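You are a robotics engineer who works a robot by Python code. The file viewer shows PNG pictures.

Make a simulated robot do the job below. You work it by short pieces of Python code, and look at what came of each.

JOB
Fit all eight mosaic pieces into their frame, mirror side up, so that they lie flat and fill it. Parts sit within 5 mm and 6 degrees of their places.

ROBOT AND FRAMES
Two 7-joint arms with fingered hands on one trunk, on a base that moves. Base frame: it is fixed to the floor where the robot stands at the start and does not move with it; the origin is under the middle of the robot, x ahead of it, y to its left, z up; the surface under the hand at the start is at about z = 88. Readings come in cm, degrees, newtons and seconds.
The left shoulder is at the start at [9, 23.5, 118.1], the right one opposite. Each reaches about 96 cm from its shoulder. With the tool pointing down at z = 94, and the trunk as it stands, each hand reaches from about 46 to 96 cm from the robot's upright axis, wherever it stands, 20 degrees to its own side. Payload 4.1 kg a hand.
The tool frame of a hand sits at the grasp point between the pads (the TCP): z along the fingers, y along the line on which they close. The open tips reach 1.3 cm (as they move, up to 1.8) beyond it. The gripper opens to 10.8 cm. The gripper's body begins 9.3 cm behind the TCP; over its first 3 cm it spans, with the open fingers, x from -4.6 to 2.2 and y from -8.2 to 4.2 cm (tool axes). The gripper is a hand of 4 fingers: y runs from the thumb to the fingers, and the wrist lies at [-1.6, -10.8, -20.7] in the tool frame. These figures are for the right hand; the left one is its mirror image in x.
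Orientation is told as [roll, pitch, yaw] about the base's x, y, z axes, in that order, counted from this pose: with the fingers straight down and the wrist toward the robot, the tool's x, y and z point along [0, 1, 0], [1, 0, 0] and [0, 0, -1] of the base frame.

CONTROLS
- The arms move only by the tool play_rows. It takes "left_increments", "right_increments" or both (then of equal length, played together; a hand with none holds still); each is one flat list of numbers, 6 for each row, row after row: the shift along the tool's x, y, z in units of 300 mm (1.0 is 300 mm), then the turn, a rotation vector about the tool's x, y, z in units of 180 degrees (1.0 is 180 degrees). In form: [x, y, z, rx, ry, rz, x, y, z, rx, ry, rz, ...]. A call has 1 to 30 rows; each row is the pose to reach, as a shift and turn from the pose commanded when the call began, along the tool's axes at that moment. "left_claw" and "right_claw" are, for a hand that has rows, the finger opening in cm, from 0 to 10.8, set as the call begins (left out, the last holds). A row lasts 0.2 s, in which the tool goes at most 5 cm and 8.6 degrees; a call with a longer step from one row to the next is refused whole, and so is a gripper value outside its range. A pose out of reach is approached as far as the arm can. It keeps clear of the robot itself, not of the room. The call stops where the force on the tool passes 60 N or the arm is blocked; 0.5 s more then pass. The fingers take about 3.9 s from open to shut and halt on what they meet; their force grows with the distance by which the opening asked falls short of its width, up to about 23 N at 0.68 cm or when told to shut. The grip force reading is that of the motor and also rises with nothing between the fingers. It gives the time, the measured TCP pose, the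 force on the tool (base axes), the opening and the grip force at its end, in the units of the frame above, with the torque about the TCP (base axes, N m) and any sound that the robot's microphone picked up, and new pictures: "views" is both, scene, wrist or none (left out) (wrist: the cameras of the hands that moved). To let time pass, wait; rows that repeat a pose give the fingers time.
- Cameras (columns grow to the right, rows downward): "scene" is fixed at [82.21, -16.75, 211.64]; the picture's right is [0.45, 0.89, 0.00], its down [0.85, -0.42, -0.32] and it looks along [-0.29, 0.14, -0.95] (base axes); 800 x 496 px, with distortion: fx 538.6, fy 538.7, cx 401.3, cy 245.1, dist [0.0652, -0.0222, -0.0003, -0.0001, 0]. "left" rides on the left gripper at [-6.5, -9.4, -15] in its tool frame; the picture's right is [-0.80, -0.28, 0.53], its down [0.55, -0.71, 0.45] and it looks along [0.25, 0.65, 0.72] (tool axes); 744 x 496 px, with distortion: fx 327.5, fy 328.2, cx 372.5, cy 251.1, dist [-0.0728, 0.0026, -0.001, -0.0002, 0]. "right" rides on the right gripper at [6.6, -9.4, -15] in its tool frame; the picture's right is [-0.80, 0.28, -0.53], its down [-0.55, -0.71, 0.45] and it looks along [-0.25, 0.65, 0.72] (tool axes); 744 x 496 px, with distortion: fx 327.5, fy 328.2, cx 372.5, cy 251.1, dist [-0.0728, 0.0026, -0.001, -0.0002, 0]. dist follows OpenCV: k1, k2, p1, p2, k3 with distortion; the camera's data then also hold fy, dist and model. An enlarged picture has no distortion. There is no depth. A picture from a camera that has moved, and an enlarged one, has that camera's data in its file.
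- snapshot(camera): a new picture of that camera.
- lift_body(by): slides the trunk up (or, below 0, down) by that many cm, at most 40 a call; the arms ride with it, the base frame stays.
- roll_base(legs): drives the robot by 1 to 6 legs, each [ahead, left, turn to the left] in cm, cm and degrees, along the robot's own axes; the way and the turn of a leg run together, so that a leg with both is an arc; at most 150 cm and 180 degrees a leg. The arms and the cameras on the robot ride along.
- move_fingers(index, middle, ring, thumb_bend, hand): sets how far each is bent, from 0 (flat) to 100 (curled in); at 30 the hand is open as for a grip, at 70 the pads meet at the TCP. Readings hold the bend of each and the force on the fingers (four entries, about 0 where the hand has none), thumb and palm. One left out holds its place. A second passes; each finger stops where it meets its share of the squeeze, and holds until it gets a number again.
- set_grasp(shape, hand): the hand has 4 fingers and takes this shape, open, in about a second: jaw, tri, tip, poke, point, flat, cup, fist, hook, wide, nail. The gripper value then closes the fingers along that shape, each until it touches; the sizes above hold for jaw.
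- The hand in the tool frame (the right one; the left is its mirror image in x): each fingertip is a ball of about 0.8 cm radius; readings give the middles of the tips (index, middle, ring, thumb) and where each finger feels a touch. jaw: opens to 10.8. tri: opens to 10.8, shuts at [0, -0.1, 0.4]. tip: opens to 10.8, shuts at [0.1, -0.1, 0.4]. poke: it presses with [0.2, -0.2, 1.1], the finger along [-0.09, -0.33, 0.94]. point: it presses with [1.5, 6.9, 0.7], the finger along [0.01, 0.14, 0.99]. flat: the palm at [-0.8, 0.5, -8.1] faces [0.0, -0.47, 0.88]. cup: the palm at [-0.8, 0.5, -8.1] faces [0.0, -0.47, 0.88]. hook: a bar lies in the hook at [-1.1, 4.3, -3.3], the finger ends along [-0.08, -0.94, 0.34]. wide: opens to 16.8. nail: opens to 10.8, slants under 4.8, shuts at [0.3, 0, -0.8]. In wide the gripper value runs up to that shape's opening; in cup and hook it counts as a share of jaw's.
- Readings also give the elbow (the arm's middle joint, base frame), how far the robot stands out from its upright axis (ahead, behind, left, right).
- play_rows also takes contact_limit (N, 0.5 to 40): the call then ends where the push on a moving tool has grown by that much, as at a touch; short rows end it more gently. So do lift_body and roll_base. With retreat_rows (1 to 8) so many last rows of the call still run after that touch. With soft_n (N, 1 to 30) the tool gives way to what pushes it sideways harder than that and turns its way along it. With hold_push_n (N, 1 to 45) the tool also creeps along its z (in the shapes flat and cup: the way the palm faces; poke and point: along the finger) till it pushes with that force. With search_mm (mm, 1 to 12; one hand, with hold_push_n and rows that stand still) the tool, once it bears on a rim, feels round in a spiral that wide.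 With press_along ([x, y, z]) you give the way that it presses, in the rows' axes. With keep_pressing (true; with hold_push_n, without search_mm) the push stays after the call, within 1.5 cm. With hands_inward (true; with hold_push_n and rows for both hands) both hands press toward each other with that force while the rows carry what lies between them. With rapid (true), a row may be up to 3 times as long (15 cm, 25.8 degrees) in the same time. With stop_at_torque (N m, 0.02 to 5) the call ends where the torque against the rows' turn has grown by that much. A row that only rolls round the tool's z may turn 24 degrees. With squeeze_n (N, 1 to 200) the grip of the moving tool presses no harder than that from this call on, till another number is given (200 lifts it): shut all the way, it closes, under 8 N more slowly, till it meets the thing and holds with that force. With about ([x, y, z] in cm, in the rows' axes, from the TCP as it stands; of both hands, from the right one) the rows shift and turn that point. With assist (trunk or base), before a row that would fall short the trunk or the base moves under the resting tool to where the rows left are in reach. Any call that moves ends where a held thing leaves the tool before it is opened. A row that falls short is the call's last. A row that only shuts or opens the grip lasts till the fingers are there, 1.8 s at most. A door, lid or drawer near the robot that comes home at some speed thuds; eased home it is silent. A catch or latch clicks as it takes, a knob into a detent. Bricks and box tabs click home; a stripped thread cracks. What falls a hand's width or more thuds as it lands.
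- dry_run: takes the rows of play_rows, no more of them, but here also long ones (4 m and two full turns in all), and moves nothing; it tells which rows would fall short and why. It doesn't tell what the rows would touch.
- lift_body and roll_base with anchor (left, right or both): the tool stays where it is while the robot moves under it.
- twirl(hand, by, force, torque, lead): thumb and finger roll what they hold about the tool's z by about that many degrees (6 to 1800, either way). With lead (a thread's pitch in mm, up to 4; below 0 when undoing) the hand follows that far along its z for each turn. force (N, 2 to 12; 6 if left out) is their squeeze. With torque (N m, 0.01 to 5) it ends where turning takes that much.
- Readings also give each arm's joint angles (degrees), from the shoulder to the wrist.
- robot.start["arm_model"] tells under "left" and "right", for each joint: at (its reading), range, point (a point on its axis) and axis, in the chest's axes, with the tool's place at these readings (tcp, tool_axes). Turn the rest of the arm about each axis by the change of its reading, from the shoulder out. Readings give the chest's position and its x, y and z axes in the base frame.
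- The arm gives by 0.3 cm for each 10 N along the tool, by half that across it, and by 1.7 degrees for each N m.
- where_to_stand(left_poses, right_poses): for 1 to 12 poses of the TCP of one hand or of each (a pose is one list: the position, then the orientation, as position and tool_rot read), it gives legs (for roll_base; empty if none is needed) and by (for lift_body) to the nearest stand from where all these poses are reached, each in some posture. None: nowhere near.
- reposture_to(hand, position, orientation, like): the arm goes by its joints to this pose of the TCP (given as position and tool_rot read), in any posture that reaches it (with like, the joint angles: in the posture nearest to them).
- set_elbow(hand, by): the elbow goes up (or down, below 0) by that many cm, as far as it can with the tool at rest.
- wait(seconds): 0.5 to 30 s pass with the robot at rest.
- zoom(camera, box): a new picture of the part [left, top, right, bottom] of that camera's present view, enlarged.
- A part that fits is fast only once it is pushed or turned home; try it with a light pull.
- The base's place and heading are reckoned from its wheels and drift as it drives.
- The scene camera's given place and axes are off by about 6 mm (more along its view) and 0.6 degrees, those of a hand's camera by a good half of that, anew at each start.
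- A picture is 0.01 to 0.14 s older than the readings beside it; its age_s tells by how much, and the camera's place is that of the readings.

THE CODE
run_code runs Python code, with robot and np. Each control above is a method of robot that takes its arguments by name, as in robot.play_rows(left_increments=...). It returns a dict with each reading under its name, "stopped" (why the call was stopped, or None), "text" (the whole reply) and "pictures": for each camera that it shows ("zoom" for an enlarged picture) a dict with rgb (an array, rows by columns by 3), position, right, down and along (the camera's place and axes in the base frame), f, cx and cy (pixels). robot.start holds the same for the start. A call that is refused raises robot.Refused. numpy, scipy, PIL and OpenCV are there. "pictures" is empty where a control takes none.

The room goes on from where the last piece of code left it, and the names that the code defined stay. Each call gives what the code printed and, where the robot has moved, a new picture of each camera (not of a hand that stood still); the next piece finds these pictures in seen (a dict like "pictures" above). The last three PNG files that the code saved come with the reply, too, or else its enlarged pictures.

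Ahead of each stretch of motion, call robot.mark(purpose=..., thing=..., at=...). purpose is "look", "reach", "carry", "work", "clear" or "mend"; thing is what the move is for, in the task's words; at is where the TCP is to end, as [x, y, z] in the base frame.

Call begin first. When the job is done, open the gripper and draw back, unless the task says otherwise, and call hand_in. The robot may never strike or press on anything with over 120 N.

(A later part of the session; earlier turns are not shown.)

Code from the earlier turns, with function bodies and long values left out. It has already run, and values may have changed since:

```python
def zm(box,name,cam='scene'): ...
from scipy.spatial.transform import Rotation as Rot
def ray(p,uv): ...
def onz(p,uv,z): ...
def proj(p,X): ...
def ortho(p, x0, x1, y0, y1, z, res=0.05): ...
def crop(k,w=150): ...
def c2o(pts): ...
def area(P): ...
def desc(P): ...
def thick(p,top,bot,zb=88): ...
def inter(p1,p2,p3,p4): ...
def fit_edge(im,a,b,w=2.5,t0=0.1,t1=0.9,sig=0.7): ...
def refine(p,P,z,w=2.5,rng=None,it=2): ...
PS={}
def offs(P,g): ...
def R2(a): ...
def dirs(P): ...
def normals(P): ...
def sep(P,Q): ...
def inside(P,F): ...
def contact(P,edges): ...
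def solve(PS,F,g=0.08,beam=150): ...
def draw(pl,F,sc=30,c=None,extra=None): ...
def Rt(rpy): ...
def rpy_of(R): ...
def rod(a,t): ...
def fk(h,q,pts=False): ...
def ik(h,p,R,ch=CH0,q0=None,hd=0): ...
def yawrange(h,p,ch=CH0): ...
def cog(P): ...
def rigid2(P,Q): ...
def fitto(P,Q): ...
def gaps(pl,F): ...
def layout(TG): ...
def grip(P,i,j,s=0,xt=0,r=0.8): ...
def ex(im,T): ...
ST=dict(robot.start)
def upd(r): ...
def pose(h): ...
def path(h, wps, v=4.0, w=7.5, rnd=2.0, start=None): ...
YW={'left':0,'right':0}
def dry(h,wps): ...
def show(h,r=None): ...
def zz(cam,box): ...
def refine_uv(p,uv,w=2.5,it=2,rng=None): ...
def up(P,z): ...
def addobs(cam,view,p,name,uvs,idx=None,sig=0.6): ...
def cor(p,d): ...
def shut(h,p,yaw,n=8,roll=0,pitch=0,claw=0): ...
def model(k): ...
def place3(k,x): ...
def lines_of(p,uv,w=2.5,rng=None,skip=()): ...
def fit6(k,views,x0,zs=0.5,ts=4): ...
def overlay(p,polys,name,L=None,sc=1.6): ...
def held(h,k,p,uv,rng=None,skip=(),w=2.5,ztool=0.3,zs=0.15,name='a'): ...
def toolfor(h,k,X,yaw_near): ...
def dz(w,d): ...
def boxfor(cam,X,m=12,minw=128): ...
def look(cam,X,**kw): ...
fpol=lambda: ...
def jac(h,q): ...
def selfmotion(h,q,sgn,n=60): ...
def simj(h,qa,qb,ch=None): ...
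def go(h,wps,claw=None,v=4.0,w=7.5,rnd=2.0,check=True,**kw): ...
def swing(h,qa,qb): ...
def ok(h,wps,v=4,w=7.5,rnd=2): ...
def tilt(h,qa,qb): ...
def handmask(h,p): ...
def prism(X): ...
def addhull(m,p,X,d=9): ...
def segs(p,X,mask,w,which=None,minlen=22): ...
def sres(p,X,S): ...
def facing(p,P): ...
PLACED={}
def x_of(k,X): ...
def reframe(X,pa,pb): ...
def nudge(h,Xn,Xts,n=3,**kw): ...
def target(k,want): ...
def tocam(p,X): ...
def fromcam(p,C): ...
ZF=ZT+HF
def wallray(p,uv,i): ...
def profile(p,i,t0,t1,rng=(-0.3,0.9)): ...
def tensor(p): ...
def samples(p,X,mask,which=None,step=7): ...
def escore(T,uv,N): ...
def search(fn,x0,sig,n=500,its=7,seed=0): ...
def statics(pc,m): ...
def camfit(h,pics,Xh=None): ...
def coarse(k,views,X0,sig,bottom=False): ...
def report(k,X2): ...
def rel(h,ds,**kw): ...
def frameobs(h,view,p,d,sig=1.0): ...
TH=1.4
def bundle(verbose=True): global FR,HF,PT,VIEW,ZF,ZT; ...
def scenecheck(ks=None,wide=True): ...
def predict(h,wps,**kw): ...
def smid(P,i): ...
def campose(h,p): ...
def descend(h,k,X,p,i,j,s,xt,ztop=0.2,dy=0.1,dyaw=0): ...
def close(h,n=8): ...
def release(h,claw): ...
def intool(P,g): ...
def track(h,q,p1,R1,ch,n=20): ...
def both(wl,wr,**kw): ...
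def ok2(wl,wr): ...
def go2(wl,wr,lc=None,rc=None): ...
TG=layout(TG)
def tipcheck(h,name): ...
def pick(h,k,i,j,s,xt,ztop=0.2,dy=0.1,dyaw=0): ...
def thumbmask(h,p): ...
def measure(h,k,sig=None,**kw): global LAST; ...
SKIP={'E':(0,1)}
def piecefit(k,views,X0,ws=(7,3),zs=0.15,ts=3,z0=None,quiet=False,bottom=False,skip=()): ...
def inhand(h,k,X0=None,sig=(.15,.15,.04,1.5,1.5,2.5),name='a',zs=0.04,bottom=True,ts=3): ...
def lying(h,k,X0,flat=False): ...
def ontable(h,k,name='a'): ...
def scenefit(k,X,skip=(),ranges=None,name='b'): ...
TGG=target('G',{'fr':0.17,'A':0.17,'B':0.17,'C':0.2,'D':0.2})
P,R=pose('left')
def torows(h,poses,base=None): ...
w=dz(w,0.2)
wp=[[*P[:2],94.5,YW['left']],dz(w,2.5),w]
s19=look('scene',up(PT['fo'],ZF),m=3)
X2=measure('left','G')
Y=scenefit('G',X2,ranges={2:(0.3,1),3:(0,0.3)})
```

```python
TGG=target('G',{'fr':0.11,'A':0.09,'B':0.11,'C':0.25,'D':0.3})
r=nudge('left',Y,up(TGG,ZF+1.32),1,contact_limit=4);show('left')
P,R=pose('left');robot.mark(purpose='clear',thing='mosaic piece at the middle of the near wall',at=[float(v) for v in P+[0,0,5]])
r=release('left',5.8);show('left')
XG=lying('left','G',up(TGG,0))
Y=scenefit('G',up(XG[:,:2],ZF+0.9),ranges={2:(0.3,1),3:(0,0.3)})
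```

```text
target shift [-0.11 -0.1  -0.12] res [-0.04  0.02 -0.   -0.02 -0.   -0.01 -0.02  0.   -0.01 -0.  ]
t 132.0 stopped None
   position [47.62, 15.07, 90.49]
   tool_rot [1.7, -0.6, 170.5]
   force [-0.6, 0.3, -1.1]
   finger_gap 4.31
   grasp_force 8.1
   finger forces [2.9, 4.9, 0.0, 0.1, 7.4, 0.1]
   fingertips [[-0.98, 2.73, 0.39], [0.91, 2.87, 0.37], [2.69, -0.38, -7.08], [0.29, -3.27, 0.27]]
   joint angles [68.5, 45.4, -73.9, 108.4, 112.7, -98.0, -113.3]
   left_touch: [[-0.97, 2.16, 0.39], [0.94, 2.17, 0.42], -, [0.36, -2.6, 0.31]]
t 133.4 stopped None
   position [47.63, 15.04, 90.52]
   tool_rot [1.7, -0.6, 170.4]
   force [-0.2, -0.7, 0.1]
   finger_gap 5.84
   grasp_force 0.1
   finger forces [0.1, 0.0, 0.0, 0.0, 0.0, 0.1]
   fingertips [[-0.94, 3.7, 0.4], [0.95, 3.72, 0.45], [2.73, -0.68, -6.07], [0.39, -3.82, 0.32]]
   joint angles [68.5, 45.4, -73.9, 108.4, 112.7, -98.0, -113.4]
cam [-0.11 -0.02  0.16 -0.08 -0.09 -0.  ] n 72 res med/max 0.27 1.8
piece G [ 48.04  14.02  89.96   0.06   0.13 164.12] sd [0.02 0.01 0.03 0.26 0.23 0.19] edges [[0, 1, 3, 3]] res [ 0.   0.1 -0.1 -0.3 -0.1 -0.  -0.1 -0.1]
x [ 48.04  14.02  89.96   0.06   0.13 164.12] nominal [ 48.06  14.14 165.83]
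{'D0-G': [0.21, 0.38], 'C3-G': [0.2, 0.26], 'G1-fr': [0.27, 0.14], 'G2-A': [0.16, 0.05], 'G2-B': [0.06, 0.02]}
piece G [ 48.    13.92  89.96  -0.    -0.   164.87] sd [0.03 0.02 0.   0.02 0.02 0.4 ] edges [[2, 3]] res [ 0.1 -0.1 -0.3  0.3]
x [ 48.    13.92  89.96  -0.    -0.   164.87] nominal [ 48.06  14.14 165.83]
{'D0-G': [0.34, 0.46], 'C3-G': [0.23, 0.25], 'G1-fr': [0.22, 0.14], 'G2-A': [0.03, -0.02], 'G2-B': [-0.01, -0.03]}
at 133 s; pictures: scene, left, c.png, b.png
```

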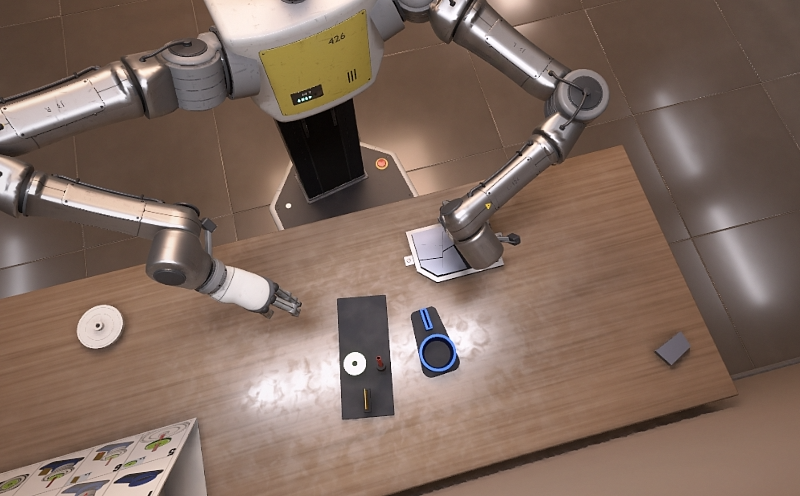

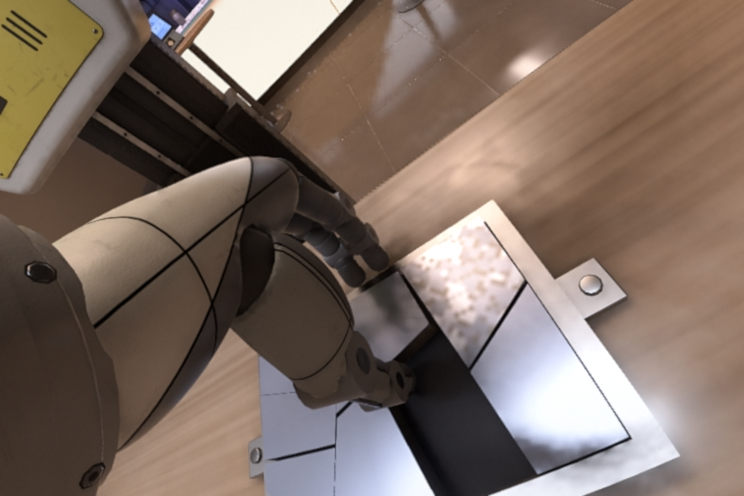

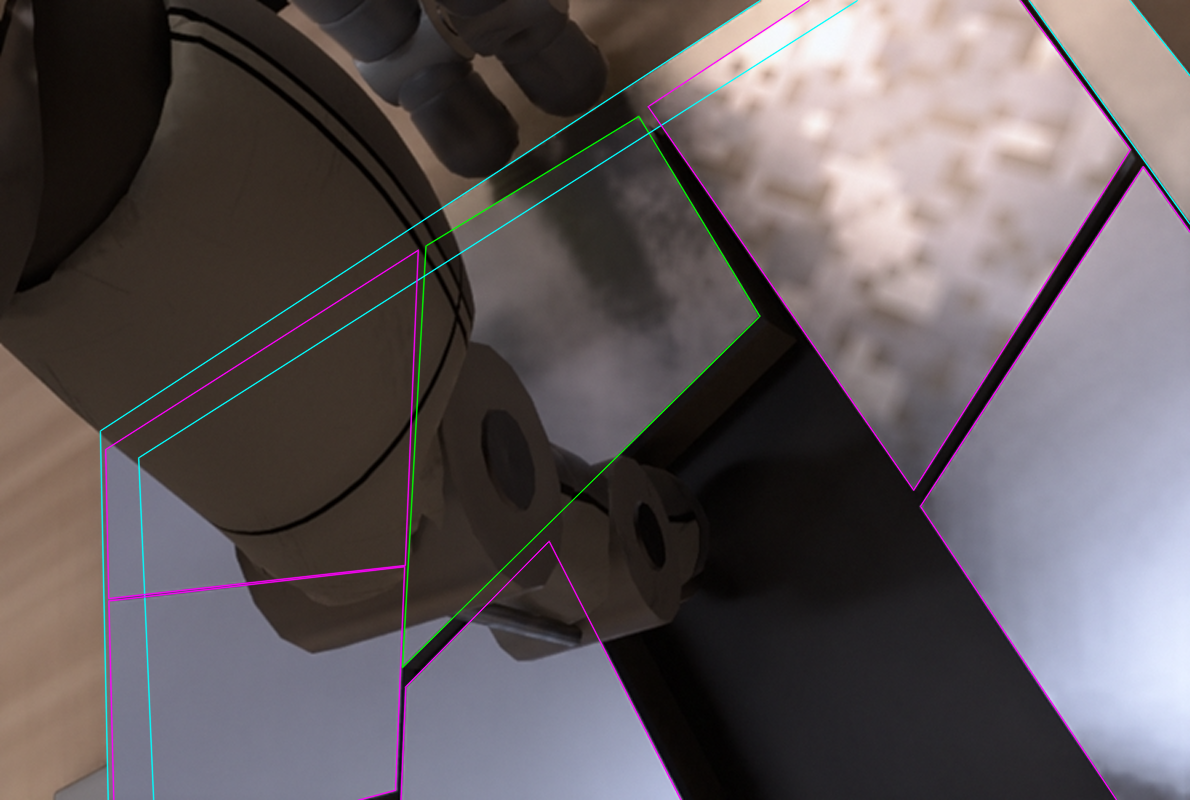

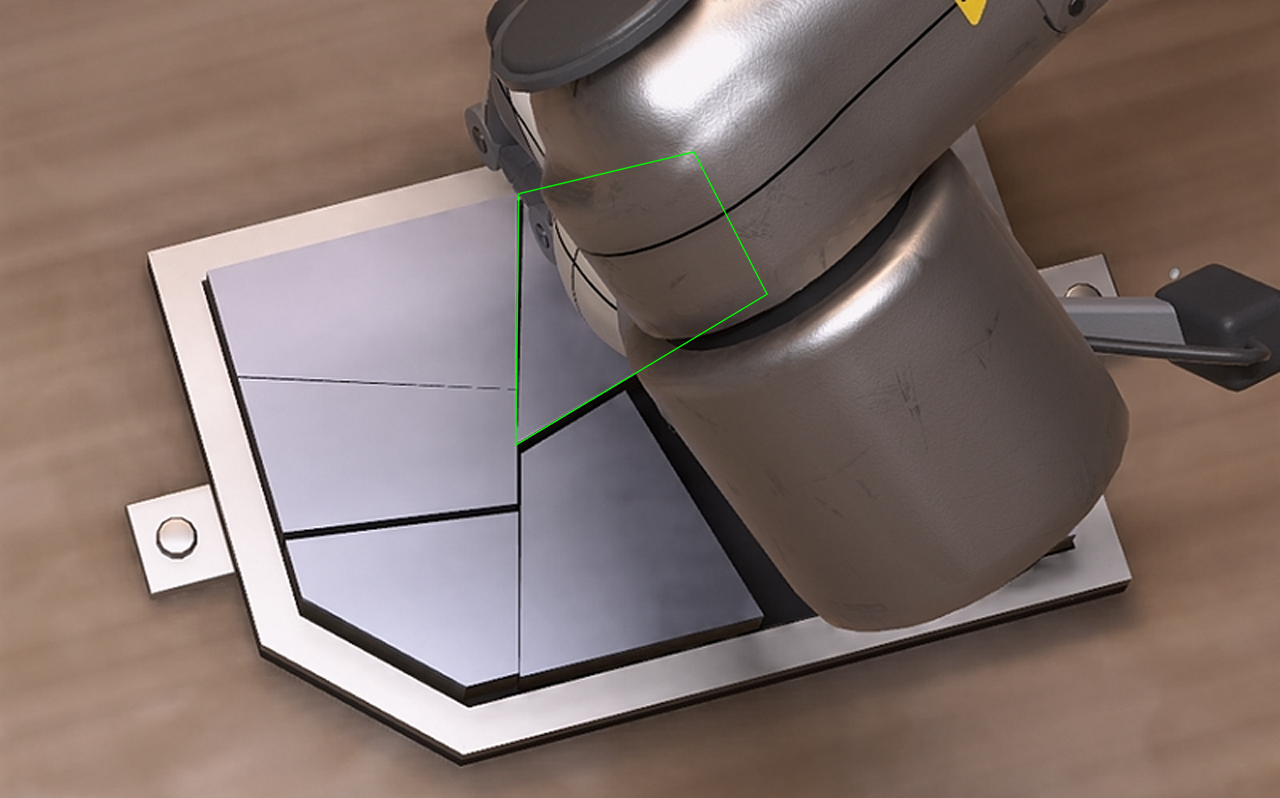

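```python
P,R=pose('left');u=np.r_[R[:2,1],0];v=-np.r_[R[:2,0],0]
robot.mark(purpose='work',thing='mosaic piece at the middle of the near wall',at=[float(a) for a in P+0.8*u+0.4*v])
r=rel('left',[0.3*u+0.4*v+[0,0,-0.05],0.55*u+0.4*v+[0,0,-0.15],0.7*u+0.4*v+[0,0,-0.15],0.85*u+0.4*v+[0,0,-0.15]],contact_limit=3);show('left')
XG=lying('left','G',up(TGG,0))
```

```text
t 134.7 stopped None
   position [46.95, 15.65, 90.28]
   tool_rot [1.7, -0.6, 170.5]
   force [1.9, -1.0, 0.2]
   finger_gap 5.98
   grasp_force 0.0
   finger forces [0.1, 0.1, 0.0, 0.1, 2.1, 0.0]
   fingertips [[-0.94, 3.7, 0.4], [0.95, 3.72, 0.45], [2.69, -0.59, -5.99], [0.43, -3.91, 0.32]]
   joint angles [67.9, 46.5, -73.9, 110.2, 112.4, -97.5, -112.9]
   left_touch: [-, -, -, [0.54, -3.23, 0.31]]
cam [-0.07 -0.02  0.06 -0.05 -0.03  0.01] n 72 res med/max 0.3 1.5
piece G [ 47.95  14.08  89.96   0.3   -0.11 165.63] sd [0.02 0.01 0.03 0.27 0.23 0.19] edges [[0, 1, 3, 3]] res [ 0.1 -0.1  0.2 -0.2 -0.1 -0.1  0.1  0.1]
x [ 47.95  14.08  89.96   0.3   -0.11 165.63] nominal [ 48.06  14.14 165.83]
{'D0-G': [0.21, 0.28], 'C3-G': [0.25, 0.23], 'G1-fr': [0.1, 0.09], 'G2-A': [0.12, 0.13], 'G2-B': [0.14, 0.14]}
at 135 s; pictures: scene, left, c.png
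```

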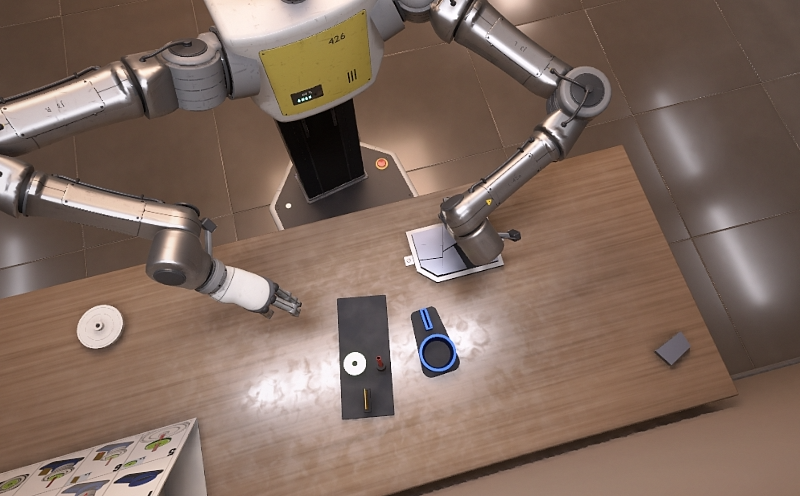

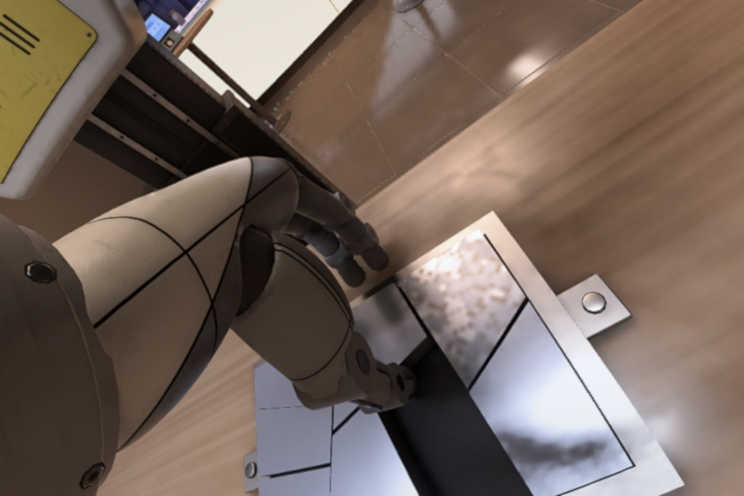

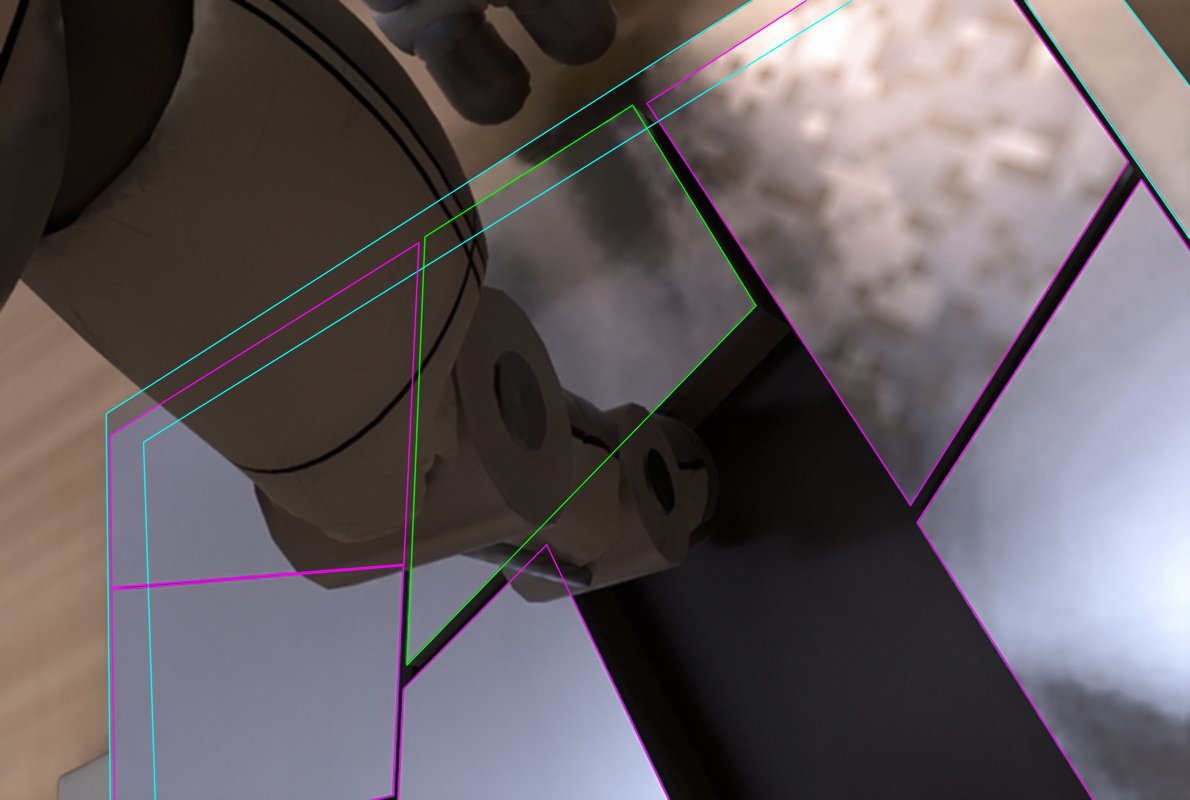

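```python
PLACED['G']=up(XG[:,:2],ZF+0.9)
gH=grip(PS['H'],1,3,-0.2,0.25);gHt=grip(TG['H'],1,3,-0.2,0.25);print(gH[:3],gHt[:3]);ch=np.array(ST['chest position']);print(ch,ST['robot x, y, heading'],ST['stands out'])
for d in([8,0,0],[10,0,0],[12,0,0],[12,4,0],[10,0,-8],[14,4,0]):
    q,e=ik('left',[*gH[0],89.5],Rt([0,0,gH[1]]),ch+d,q0=[55,45,-36,50,50,-50,22]);q2,e2=ik('left',[*gHt[0],91],Rt([0,0,gHt[1]]),ch+d,q0=[30,60,-38,125,88,-68,-35]);print(d,q.round(0),round(e,2),q2.round(0),round(e2,2))
print(robot.where_to_stand(left_poses=[[*map(float,gH[0]),89.6,0,0,float(gH[1])],[*map(float,gHt[0]),91,0,0,float(gHt[1])]])['text'])
Sx=cor(seen['scene'],'scene');print('table edge',onz(Sx,[(285,229),(415,197),(622,145)],88),'column foot',onz(Sx,[(308,201),(368,178)],30))
```

```text
(array([93.7 , 44.65]), np.float64(13.259302377019326), np.float64(3.8870410803180575)) (array([53.51, 15.07]), np.float64(-87.39106640065387), np.float64(3.8870410803180557))
[  0.45  -0.08 124.67] [0.3, -0.09, -0.2] [63.2, 28.9, 49.0, 67.5]
[8, 0, 0] [ 59.  40. -50.  44.  50. -50.  32.] 0.0 [ 28.  54. -38. 133.  77. -71. -21.] 0.0
[10, 0, 0] [ 54.  44. -48.  55.  47. -53.  37.] 0.0 [ 24.  52. -35. 136.  75. -74. -20.] 0.0
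[12, 0, 0] [ 51.  48. -48.  63.  45. -54.  41.] 0.0 [ 20.  51. -32. 139.  73. -77. -20.] 0.01
[12, 4, 0] [ 51.  46. -49.  66.  42. -57.  46.] 0.0 [ 24.  46. -38. 139.  68. -77. -14.] 0.01
[10, 0, -8] [ 59.  50. -49.  62.  51. -60.  38.] 0.0 [ 32.  56. -29. 140.  85. -77. -13.] 0.01
[14, 4, 0] [ 49.  49. -50.  73.  41. -58.  50.] 0.0 [ 21.  45. -36. 142.  66. -80. -14.] 0.01
legs: [[22.5, 0.0, 0.0]]
by: 0.0
table edge [[ 27.57 -21.58  88.  ]
 [ 34.39  10.78  88.  ]
 [ 45.62  64.58  88.  ]] column foot [[ -4.38 -12.03  30.  ]
 [ -2.83  11.63  30.  ]]
at 135 s; pictures: scene
```

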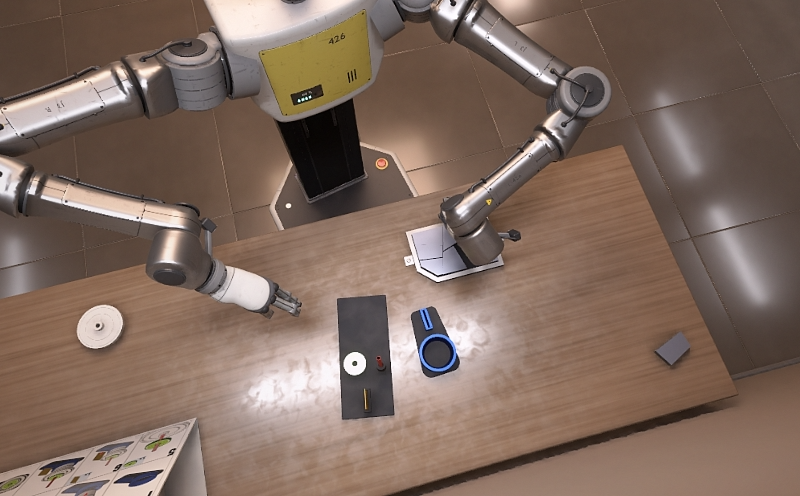

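```python
robot.mark(purpose='reach',thing='last mosaic piece',at=[float(gH[0][0]),float(gH[0][1]),89.65])
P,R=pose('left');YW['left']=-189.5
wp=[[*(P[:2]-0.45*u[:2]),P[2]+0.5,-189.5,1.7,-0.6],[*(P[:2]-0.5*u[:2]),95.5,-189.5],[gH[0][0]-12,gH[0][1]-2,96,gH[1]-6],[gH[0][0]-10,gH[0][1],93,gH[1]]];predict('left',wp,w=8.2)
ps=path('left',wp,w=8.2,rnd=1);print(len(ps),[p.round(2).tolist() for p,_ in ps[:3]])
r=rel('left',[-0.45*u+[0,0,0.4]])
r=go('left',wp[1:],claw=5.9,w=8.2);show('left')
s20=scenecheck()
r=upd(robot.roll_base(legs=[[10,0,0]]));show('left');print(ST['robot x, y, heading'],ST['right_position'])
```

```text
end q [ 72.  55. -89.  62.  68. -40.  52.] min [  66.   46.  -89.   62.   67. -100. -112.] max [ 73.  68. -67. 110. 123. -34.  52.] elbow end [ 40.  46. 123.] lowest [ 42.  42. 120.]
28 [[47.31, 15.59, 91.81], [47.61, 15.7, 94.93], [49.01, 16.81, 95.52]]
t 141.4 stopped None
   position [83.72, 44.59, 92.83]
   tool_rot [-0.2, 0.0, 13.1]
   force [-0.3, -0.5, 0.4]
   finger_gap 5.87
   grasp_force 0.1
   finger forces [0.1, 0.0, 0.1, 0.1, 0.0, 0.0]
   fingertips [[-0.94, 3.7, 0.4], [0.95, 3.72, 0.45], [2.69, -0.59, -5.99], [0.48, -3.71, 0.31]]
   joint angles [71.2, 55.8, -87.8, 63.6, 66.4, -40.1, 53.0]
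piece A [ 45.97   8.6   89.96  -0.01  -0.05 -28.49] sd [0.02 0.01 0.   0.02 0.02 0.23] edges [[0, 2, 3]] res [ 0.1  0.1 -0.1  0.4  0.2 -0.1]
piece B [49.21  6.83 89.96 -0.   -0.02 69.5 ] sd [0.02 0.01 0.   0.02 0.02 0.3 ] edges [[0, 1, 3]] res [-0.1 -0.   0.3  0.2  0.2  0.3]
piece E [ 52.75   6.11  89.96   0.    -0.06 141.38] sd [0.01 0.01 0.   0.02 0.02 0.25] edges [[0, 1, 2, 3, 4]] res [-0.   0.   0.1 -0.1  0.2 -0.2 -0.   0.  -0.2  0.2]
piece C [ 53.82  10.63  89.96  -0.03   0.02 -34.89] sd [0.01 0.02 0.   0.02 0.02 0.23] edges [[1, 2, 3]] res [0.1 0.2 0.  0.1 0.2 0.2]
piece F [ 55.22  19.32  89.97  -0.05   0.11 107.67] sd [0.01 0.01 0.   0.02 0.02 0.21] edges [[0, 1, 2, 3]] res [ 0.3  0.1 -0.1  0.2  0.2  0.1  0.   0. ]
piece D [ 49.31  19.7   89.96  -0.04  -0.01 -58.54] sd [0.01 0.01 0.   0.02 0.02 0.19] edges [[0, 1, 2, 3]] res [ 0.   0.1 -0.1  0.1  0.1 -0.1  0.  -0. ]
piece G [ 47.93  14.06  89.96  -0.01  -0.05 165.67] sd [0.01 0.01 0.   0.02 0.02 0.18] edges [[0, 1, 2, 3]] res [ 0.   0.   0.  -0.1 -0.1  0.2  0.1 -0.1]
x [ 45.97   8.6   89.96  -0.01  -0.05 -28.49] nominal [ 46.07   8.67 -28.13]
{'G2-A': [0.09, 0.11], 'A3-fr': [0.12, 0.07], 'A0-fr': [0.11, 0.09], 'A1-B': [0.05, 0.02]}
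x [49.21  6.83 89.96 -0.   -0.02 69.5 ] nominal [49.4   6.89 69.67]
{'C0-B': [0.11, 0.11], 'G2-B': [0.12, 0.12], 'A1-B': [0.05, 0.02], 'B3-fr': [0.1, 0.09], 'B0-E': [0.2, 0.19]}
x [ 52.75   6.11  89.96   0.    -0.06 141.38] nominal [ 52.87   6.2  141.56]
{'C0-E': [0.08, 0.05], 'B0-E': [0.2, 0.19], 'E1-fr': [0.09, 0.07], 'E2-fr': [0.19, 0.17], 'E3-fr': [0.27, 0.27]}
x [ 53.82  10.63  89.96  -0.03   0.02 -34.89] nominal [ 53.82  10.83 -34.3 ]
{'C1-fr': [0.18, 0.12], 'C3-G': [0.26, 0.24], 'C0-E': [0.08, 0.05], 'C0-B': [0.11, 0.11]}
x [ 55.22  19.32  89.97  -0.05   0.11 107.67] nominal [ 55.12  19.23 107.7 ]
{'F3-fr': [0.11, 0.11], 'F0-fr': [0.09, 0.08], 'F1-D': [0.24, 0.17]}
x [ 49.31  19.7   89.96  -0.04  -0.01 -58.54] nominal [ 49.31  19.62 -59.28]
{'F1-D': [0.24, 0.17], 'D2-fr': [0.09, 0.15], 'D3-fr': [0.14, 0.21], 'D0-G': [0.24, 0.3]}
x [ 47.93  14.06  89.96  -0.01  -0.05 165.67] nominal [ 48.06  14.14 165.83]
{'D0-G': [0.24, 0.3], 'C3-G': [0.26, 0.24], 'G1-fr': [0.09, 0.08], 'G2-A': [0.09, 0.11], 'G2-B': [0.12, 0.12]}
t 143.2 stopped None
   position [93.62, 44.68, 92.91]
   tool_rot [0.0, -0.1, 13.1]
   force [0.4, 0.3, 0.1]
   finger_gap 5.87
   grasp_force 0.1
   finger forces [0.0, 0.1, 0.0, 0.1, 0.0, 0.1]
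   fingertips [[-0.94, 3.7, 0.4], [0.95, 3.72, 0.45], [2.69, -0.59, -5.99], [0.48, -3.71, 0.31]]
   joint angles [71.2, 55.8, -87.8, 63.6, 66.2, -40.1, 53.0]
[10.01, -0.03, 0.3] [57.07, -29.98, 104.18]
at 143 s; pictures: scene, right, left, c.png
```

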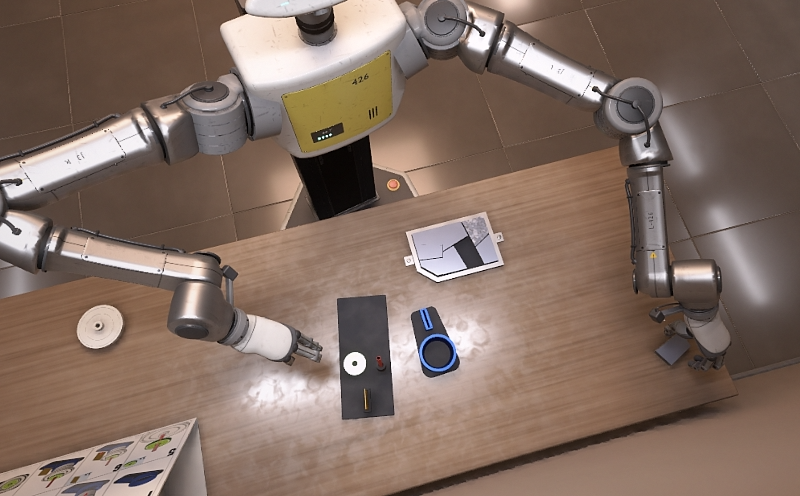

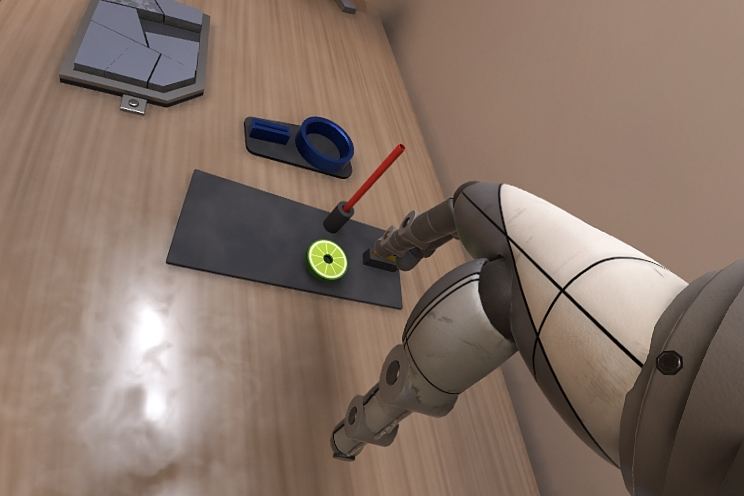

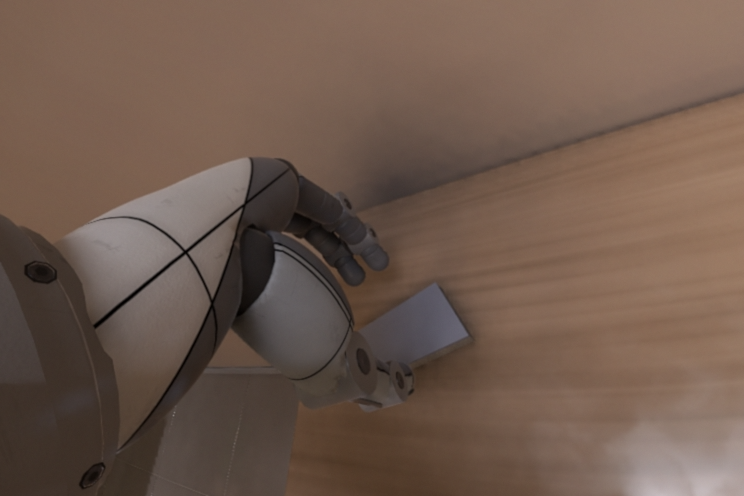

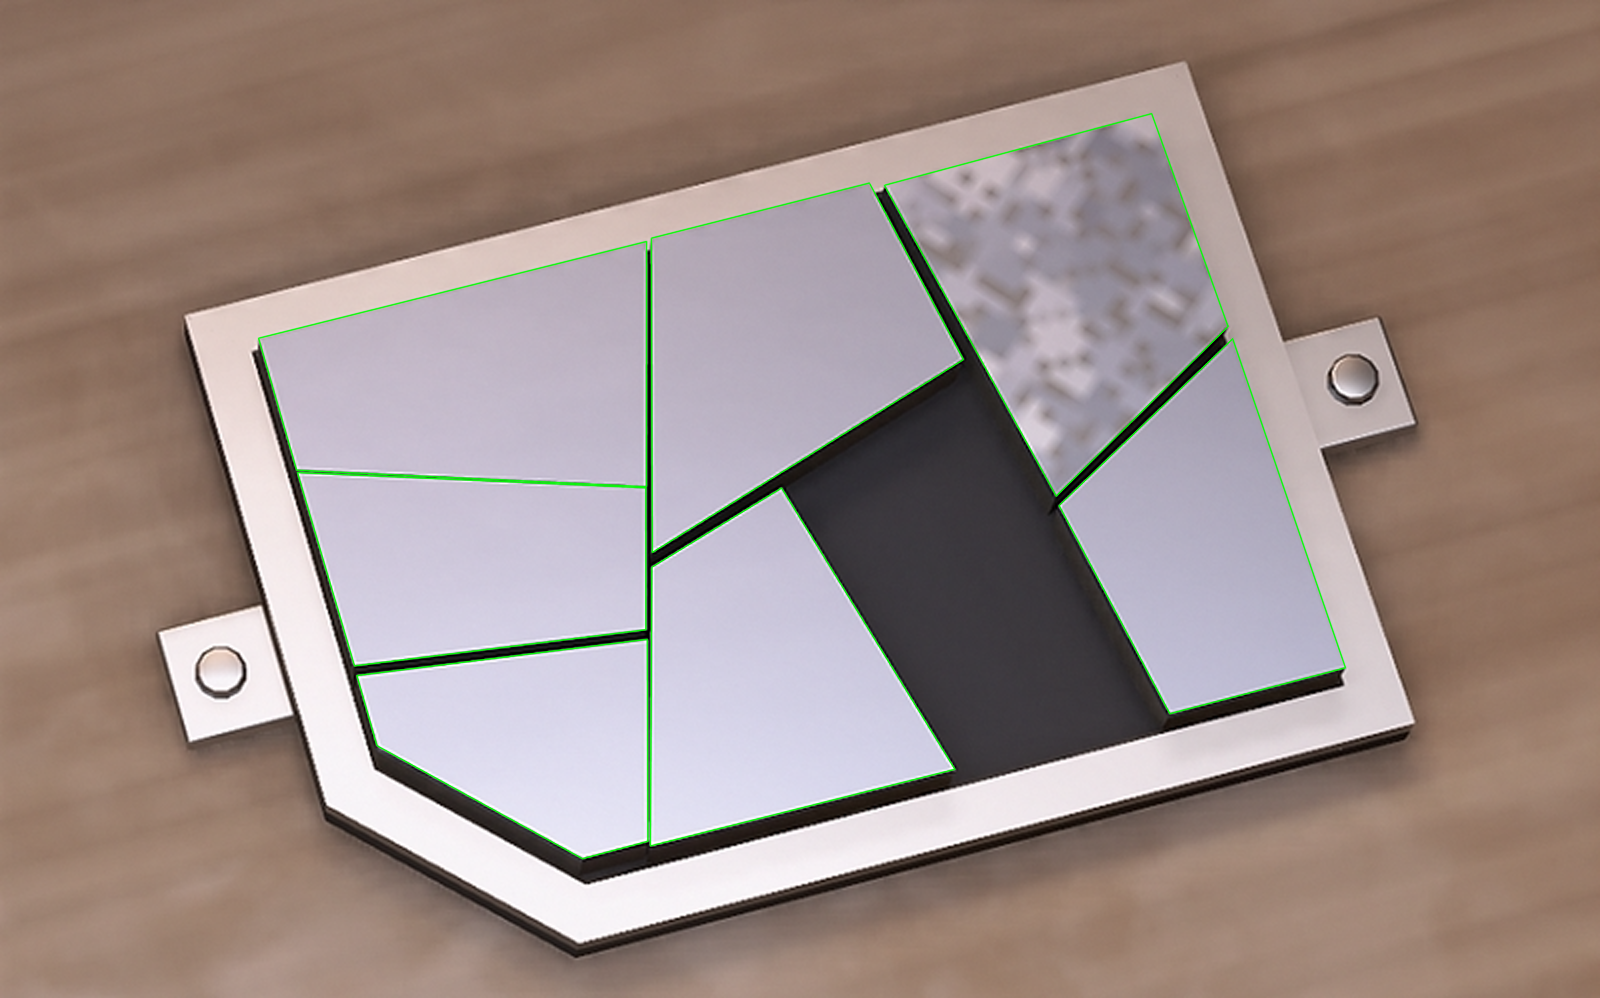

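```python
SKIP['H']=(2,)
X,p=ontable('left','H');r=descend('left','H',X,p,1,3,-0.15,0.25,0.3,0.3)
X,p=ontable('left','H');Pc,R=campose('left',p);T=(X-Pc)@R;print(T.round(2).tolist(),ST['left_position'])
if 0.17<T[:,2].mean()<0.37:
    r=close('left');show('left');X,_=inhand('left','H',X)
```

```text
piece H [93.56 44.97 89.45 -0.14 -0.16 -0.14] sd [0.03 0.02 0.06 0.19 0.19 0.15] edges [[0, 1, 3]] res [ 0.1 -0.1  0.2  0.2  0.1  0.2]
seen - model [-0.05  0.13  0.09]
move [ 0.1   0.02 -3.2 ]
piece H [93.47 44.94 89.36  0.09  0.01  0.01] sd [0.03 0.02 0.05 0.18 0.19 0.16] edges [[0, 1, 3]] res [-0.  0.  0. -0.  0. -0.]
seen - model [-0.13  0.11  0.  ]
[[-3.3, -2.42, 0.4], [-3.04, 1.76, 0.41], [3.41, 1.74, 0.4], [4.3, -1.81, 0.39]] [93.67, 44.67, 89.8]
at 145 s; pictures: scene, left, a.png
```

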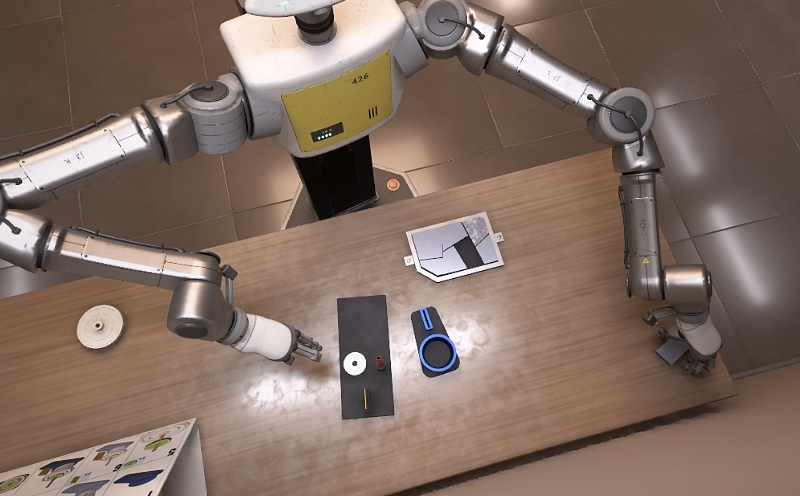

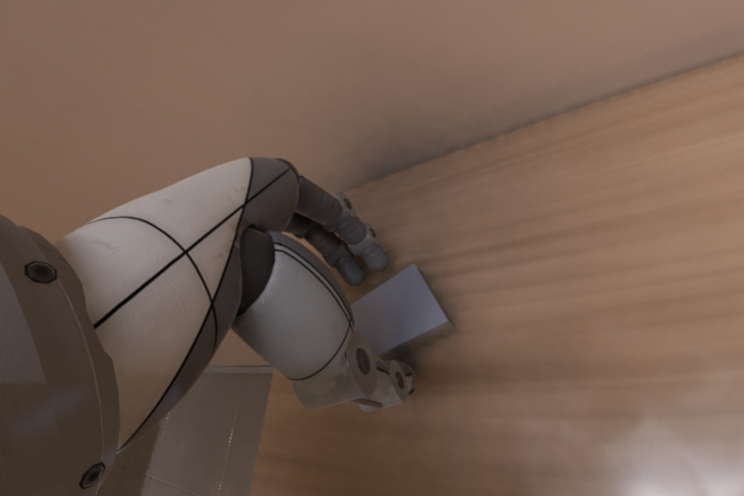

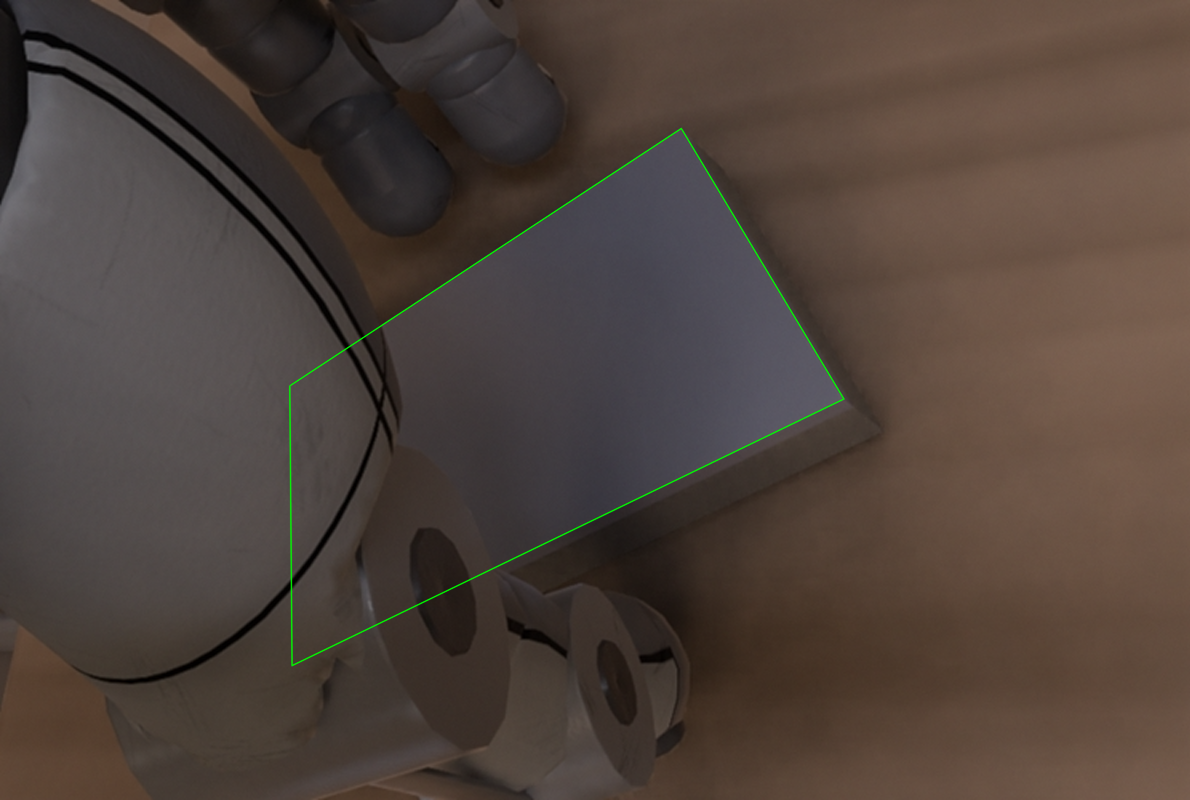

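```python
r=rel('left',[[0,0,-0.1]]*7,left_claw=0.0,squeeze_n=8);show('left')
p=look('left',prism(X),m=28);pc=cor(p,'left');V=[(pc,thumbmask('left',p))]
X1=piecefit('H',V,coarse('H',V,X,(.15,.15,.06,.5,.5,2),True),ws=(2.5,2),zs=0.08,ts=0.5,z0=ZT+TH,skip=(2,))
X,_=inhand('left','H',X1,None)
THH=target('H',{'fr':0.25,'C':0.2,'D':0.2,'F':0.2,'G':0.17})
w=toolfor('left','H',up(THH,ZF+0.9+1.4+0.7),-87);print(w)
P,R=pose('left');wp=[[*P[:2],94.5,YW['left']],dz(w,2.5),w];predict('left',wp);print(ok('left',wp+[dz(w,-1.2)]))
```

```text
t 147.0 stopped None
   position [93.68, 44.51, 89.71]
   tool_rot [0.0, 0.0, 13.1]
   force [0.0, 0.3, 0.6]
   finger_gap 3.54
   grasp_force 7.6
   finger forces [4.5, 3.2, 0.1, 0.0, 7.6, 0.1]
   fingertips [[-0.87, 2.33, 0.43], [0.91, 2.37, 0.4], [2.75, -0.63, -6.45], [0.22, -2.83, 0.24]]
   joint angles [68.7, 53.2, -87.6, 60.3, 64.8, -37.9, 53.3]
   left_touch: [[-0.88, 1.79, 0.45], [0.89, 1.8, 0.39], -, [0.19, -2.06, 0.24]]
piece H [93.5  45.   89.4  -0.1  -0.42 -0.37] sd [0.03 0.02 0.06 0.37 0.38 0.21] edges [[0, 1, 1, 3]] res [ 0.   0.   0.1  0.   0.2 -0.   0.1  0.1]
piece H [93.48 44.98 89.43 -0.17 -0.36 -0.35] sd [0.02 0.01 0.04 0.37 0.36 0.16] edges [[0, 1, 1, 3], [0, 3]] res [-0.  -0.   0.   0.1  0.3  0.1 -0.2 -0.2  0.2 -0.1  0.6  0.8]
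slip [0.02 0.01 0.04]
[[-3.28, -2.48, 0.34], [-3.05, 1.71, 0.32], [3.39, 1.73, 0.35], [4.31, -1.82, 0.37]]
target shift [-0.07 -0.03 -0.26] res [ 0.04  0.05  0.02  0.08  0.   -0.01  0.08  0.11  0.01  0.  ]
[ 53.38  14.82  92.4  -87.46   0.25   0.32]
end q [ 73.  73. -98. 139.  72. -29.  -5.] min [ 69.  54. -98.  61.  63. -41.  -5.] max [ 76.  79. -87. 139.  77. -28.  52.] elbow end [ 42.  54. 128.] lowest [ 50.  46. 121.]
(17, 'OK')
at 147 s; pictures: scene, left, a.png
```

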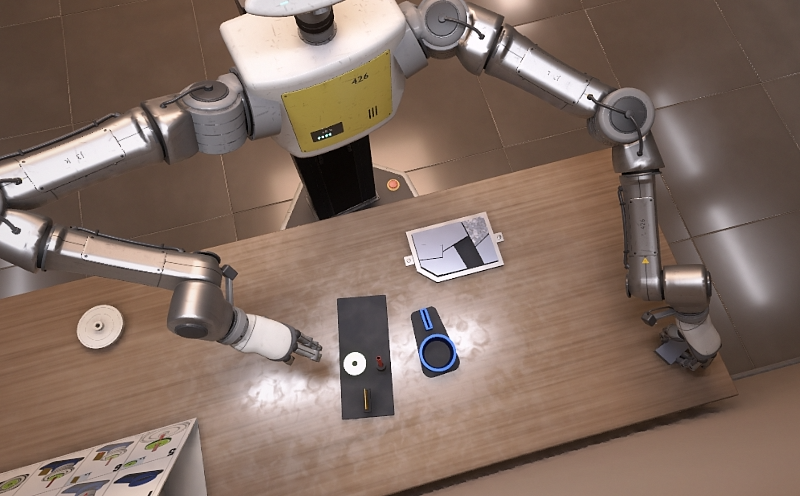

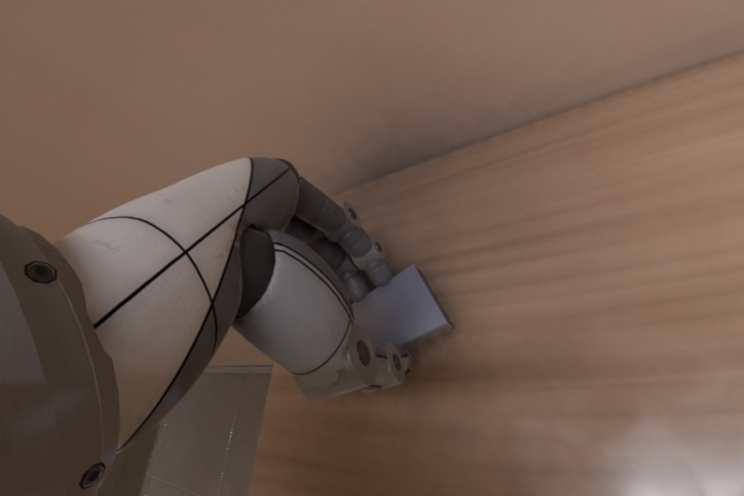

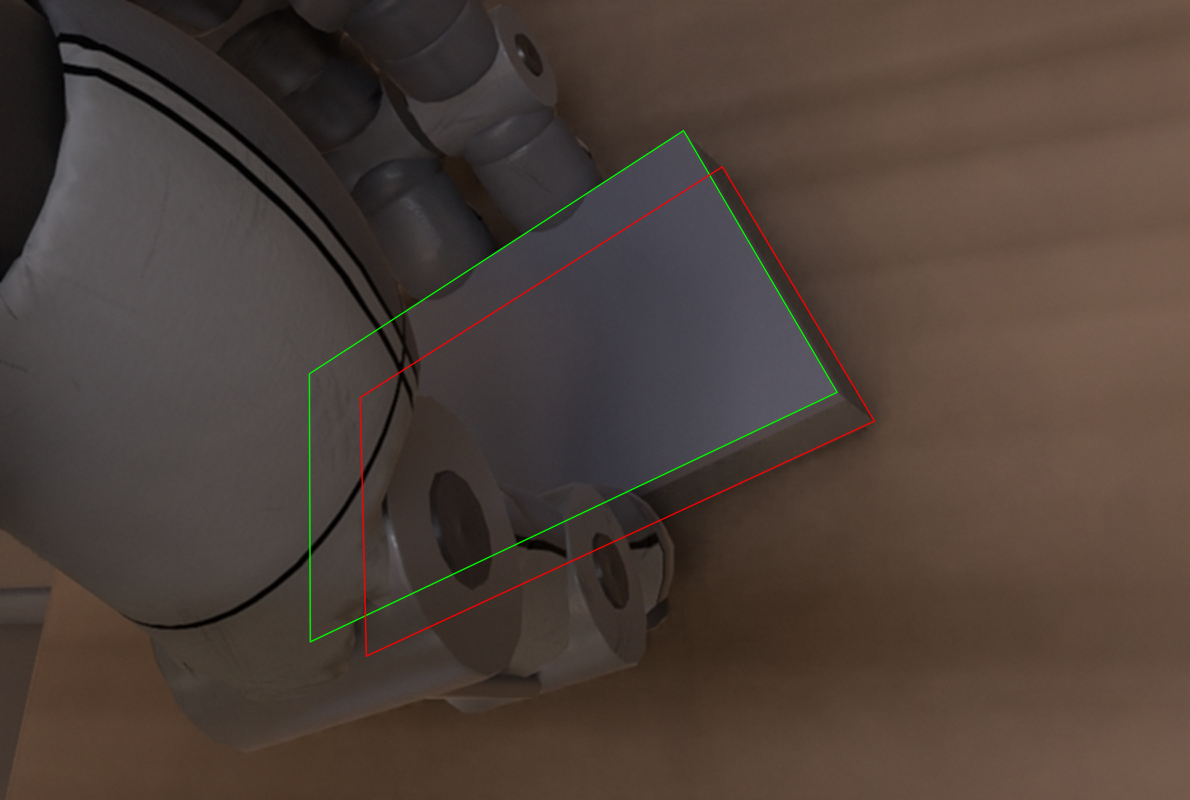

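```python
robot.mark(purpose='carry',thing='last mosaic piece',at=[float(w[0]),float(w[1]),91.35])
r=go('left',wp,v=3.5);show('left')
PRI=np.array([.25,.25,.2,.25,.25,.25])
X2=measure('left','H',(.06,.06,.03,2,2,1))
s21=look('scene',up(PT['fo'],ZF),m=3);overlay(cor(s21,'scene'),[(X2,(0,255,0))],'b')
```

```text
t 151.8 stopped None
   position [53.45, 14.9, 92.43]
   tool_rot [0.5, 0.3, -87.3]
   force [-0.7, 0.2, -0.4]
   finger_gap 3.34
   grasp_force 7.5
   finger forces [4.3, 2.8, 0.0, 0.1, 7.0, 0.1]
   fingertips [[-0.87, 2.33, 0.43], [1.02, 2.17, 0.42], [2.7, -0.55, -7.07], [0.22, -2.83, 0.24]]
   joint angles [73.3, 73.2, -98.0, 139.1, 70.9, -29.3, -4.3]
   left_touch: [[-0.91, 1.7, 0.4], [0.95, 1.68, 0.34], -, [0.25, -2.28, 0.39]]
piece H [  53.86   15.25   92.02   -0.4     0.55 -100.71] sd [0.01 0.02 0.03 0.35 0.37 0.16] edges [[0, 1, 1, 3], [0, 3]] res [-0.1 -0.3 -0.1  0.1 -0.2  0.3 -0.3  0.   0.4  0.   0.1  0.3]
slip [0.01 0.08 0.08]
[[-3.3, -2.59, 0.32], [-3.07, 1.6, 0.28], [3.37, 1.62, 0.4], [4.29, -1.93, 0.46]]
cam [ 0.05 -0.01 -0.06  0.17  0.04  0.01] n 72 res med/max 0.28 1.6
x [  53.76   15.24   92.05   -0.51    0.62 -100.82] nominal [  53.7    15.13 -100.65]
{'F2-H': [0.1, 0.11], 'D0-H': [0.09, 0.14], 'H2-fr': [0.16, 0.15], 'H1-C': [0.4, 0.45], 'H0-G': [0.32, 0.32]}
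at 152 s; pictures: scene, left, a.png, b.png
```

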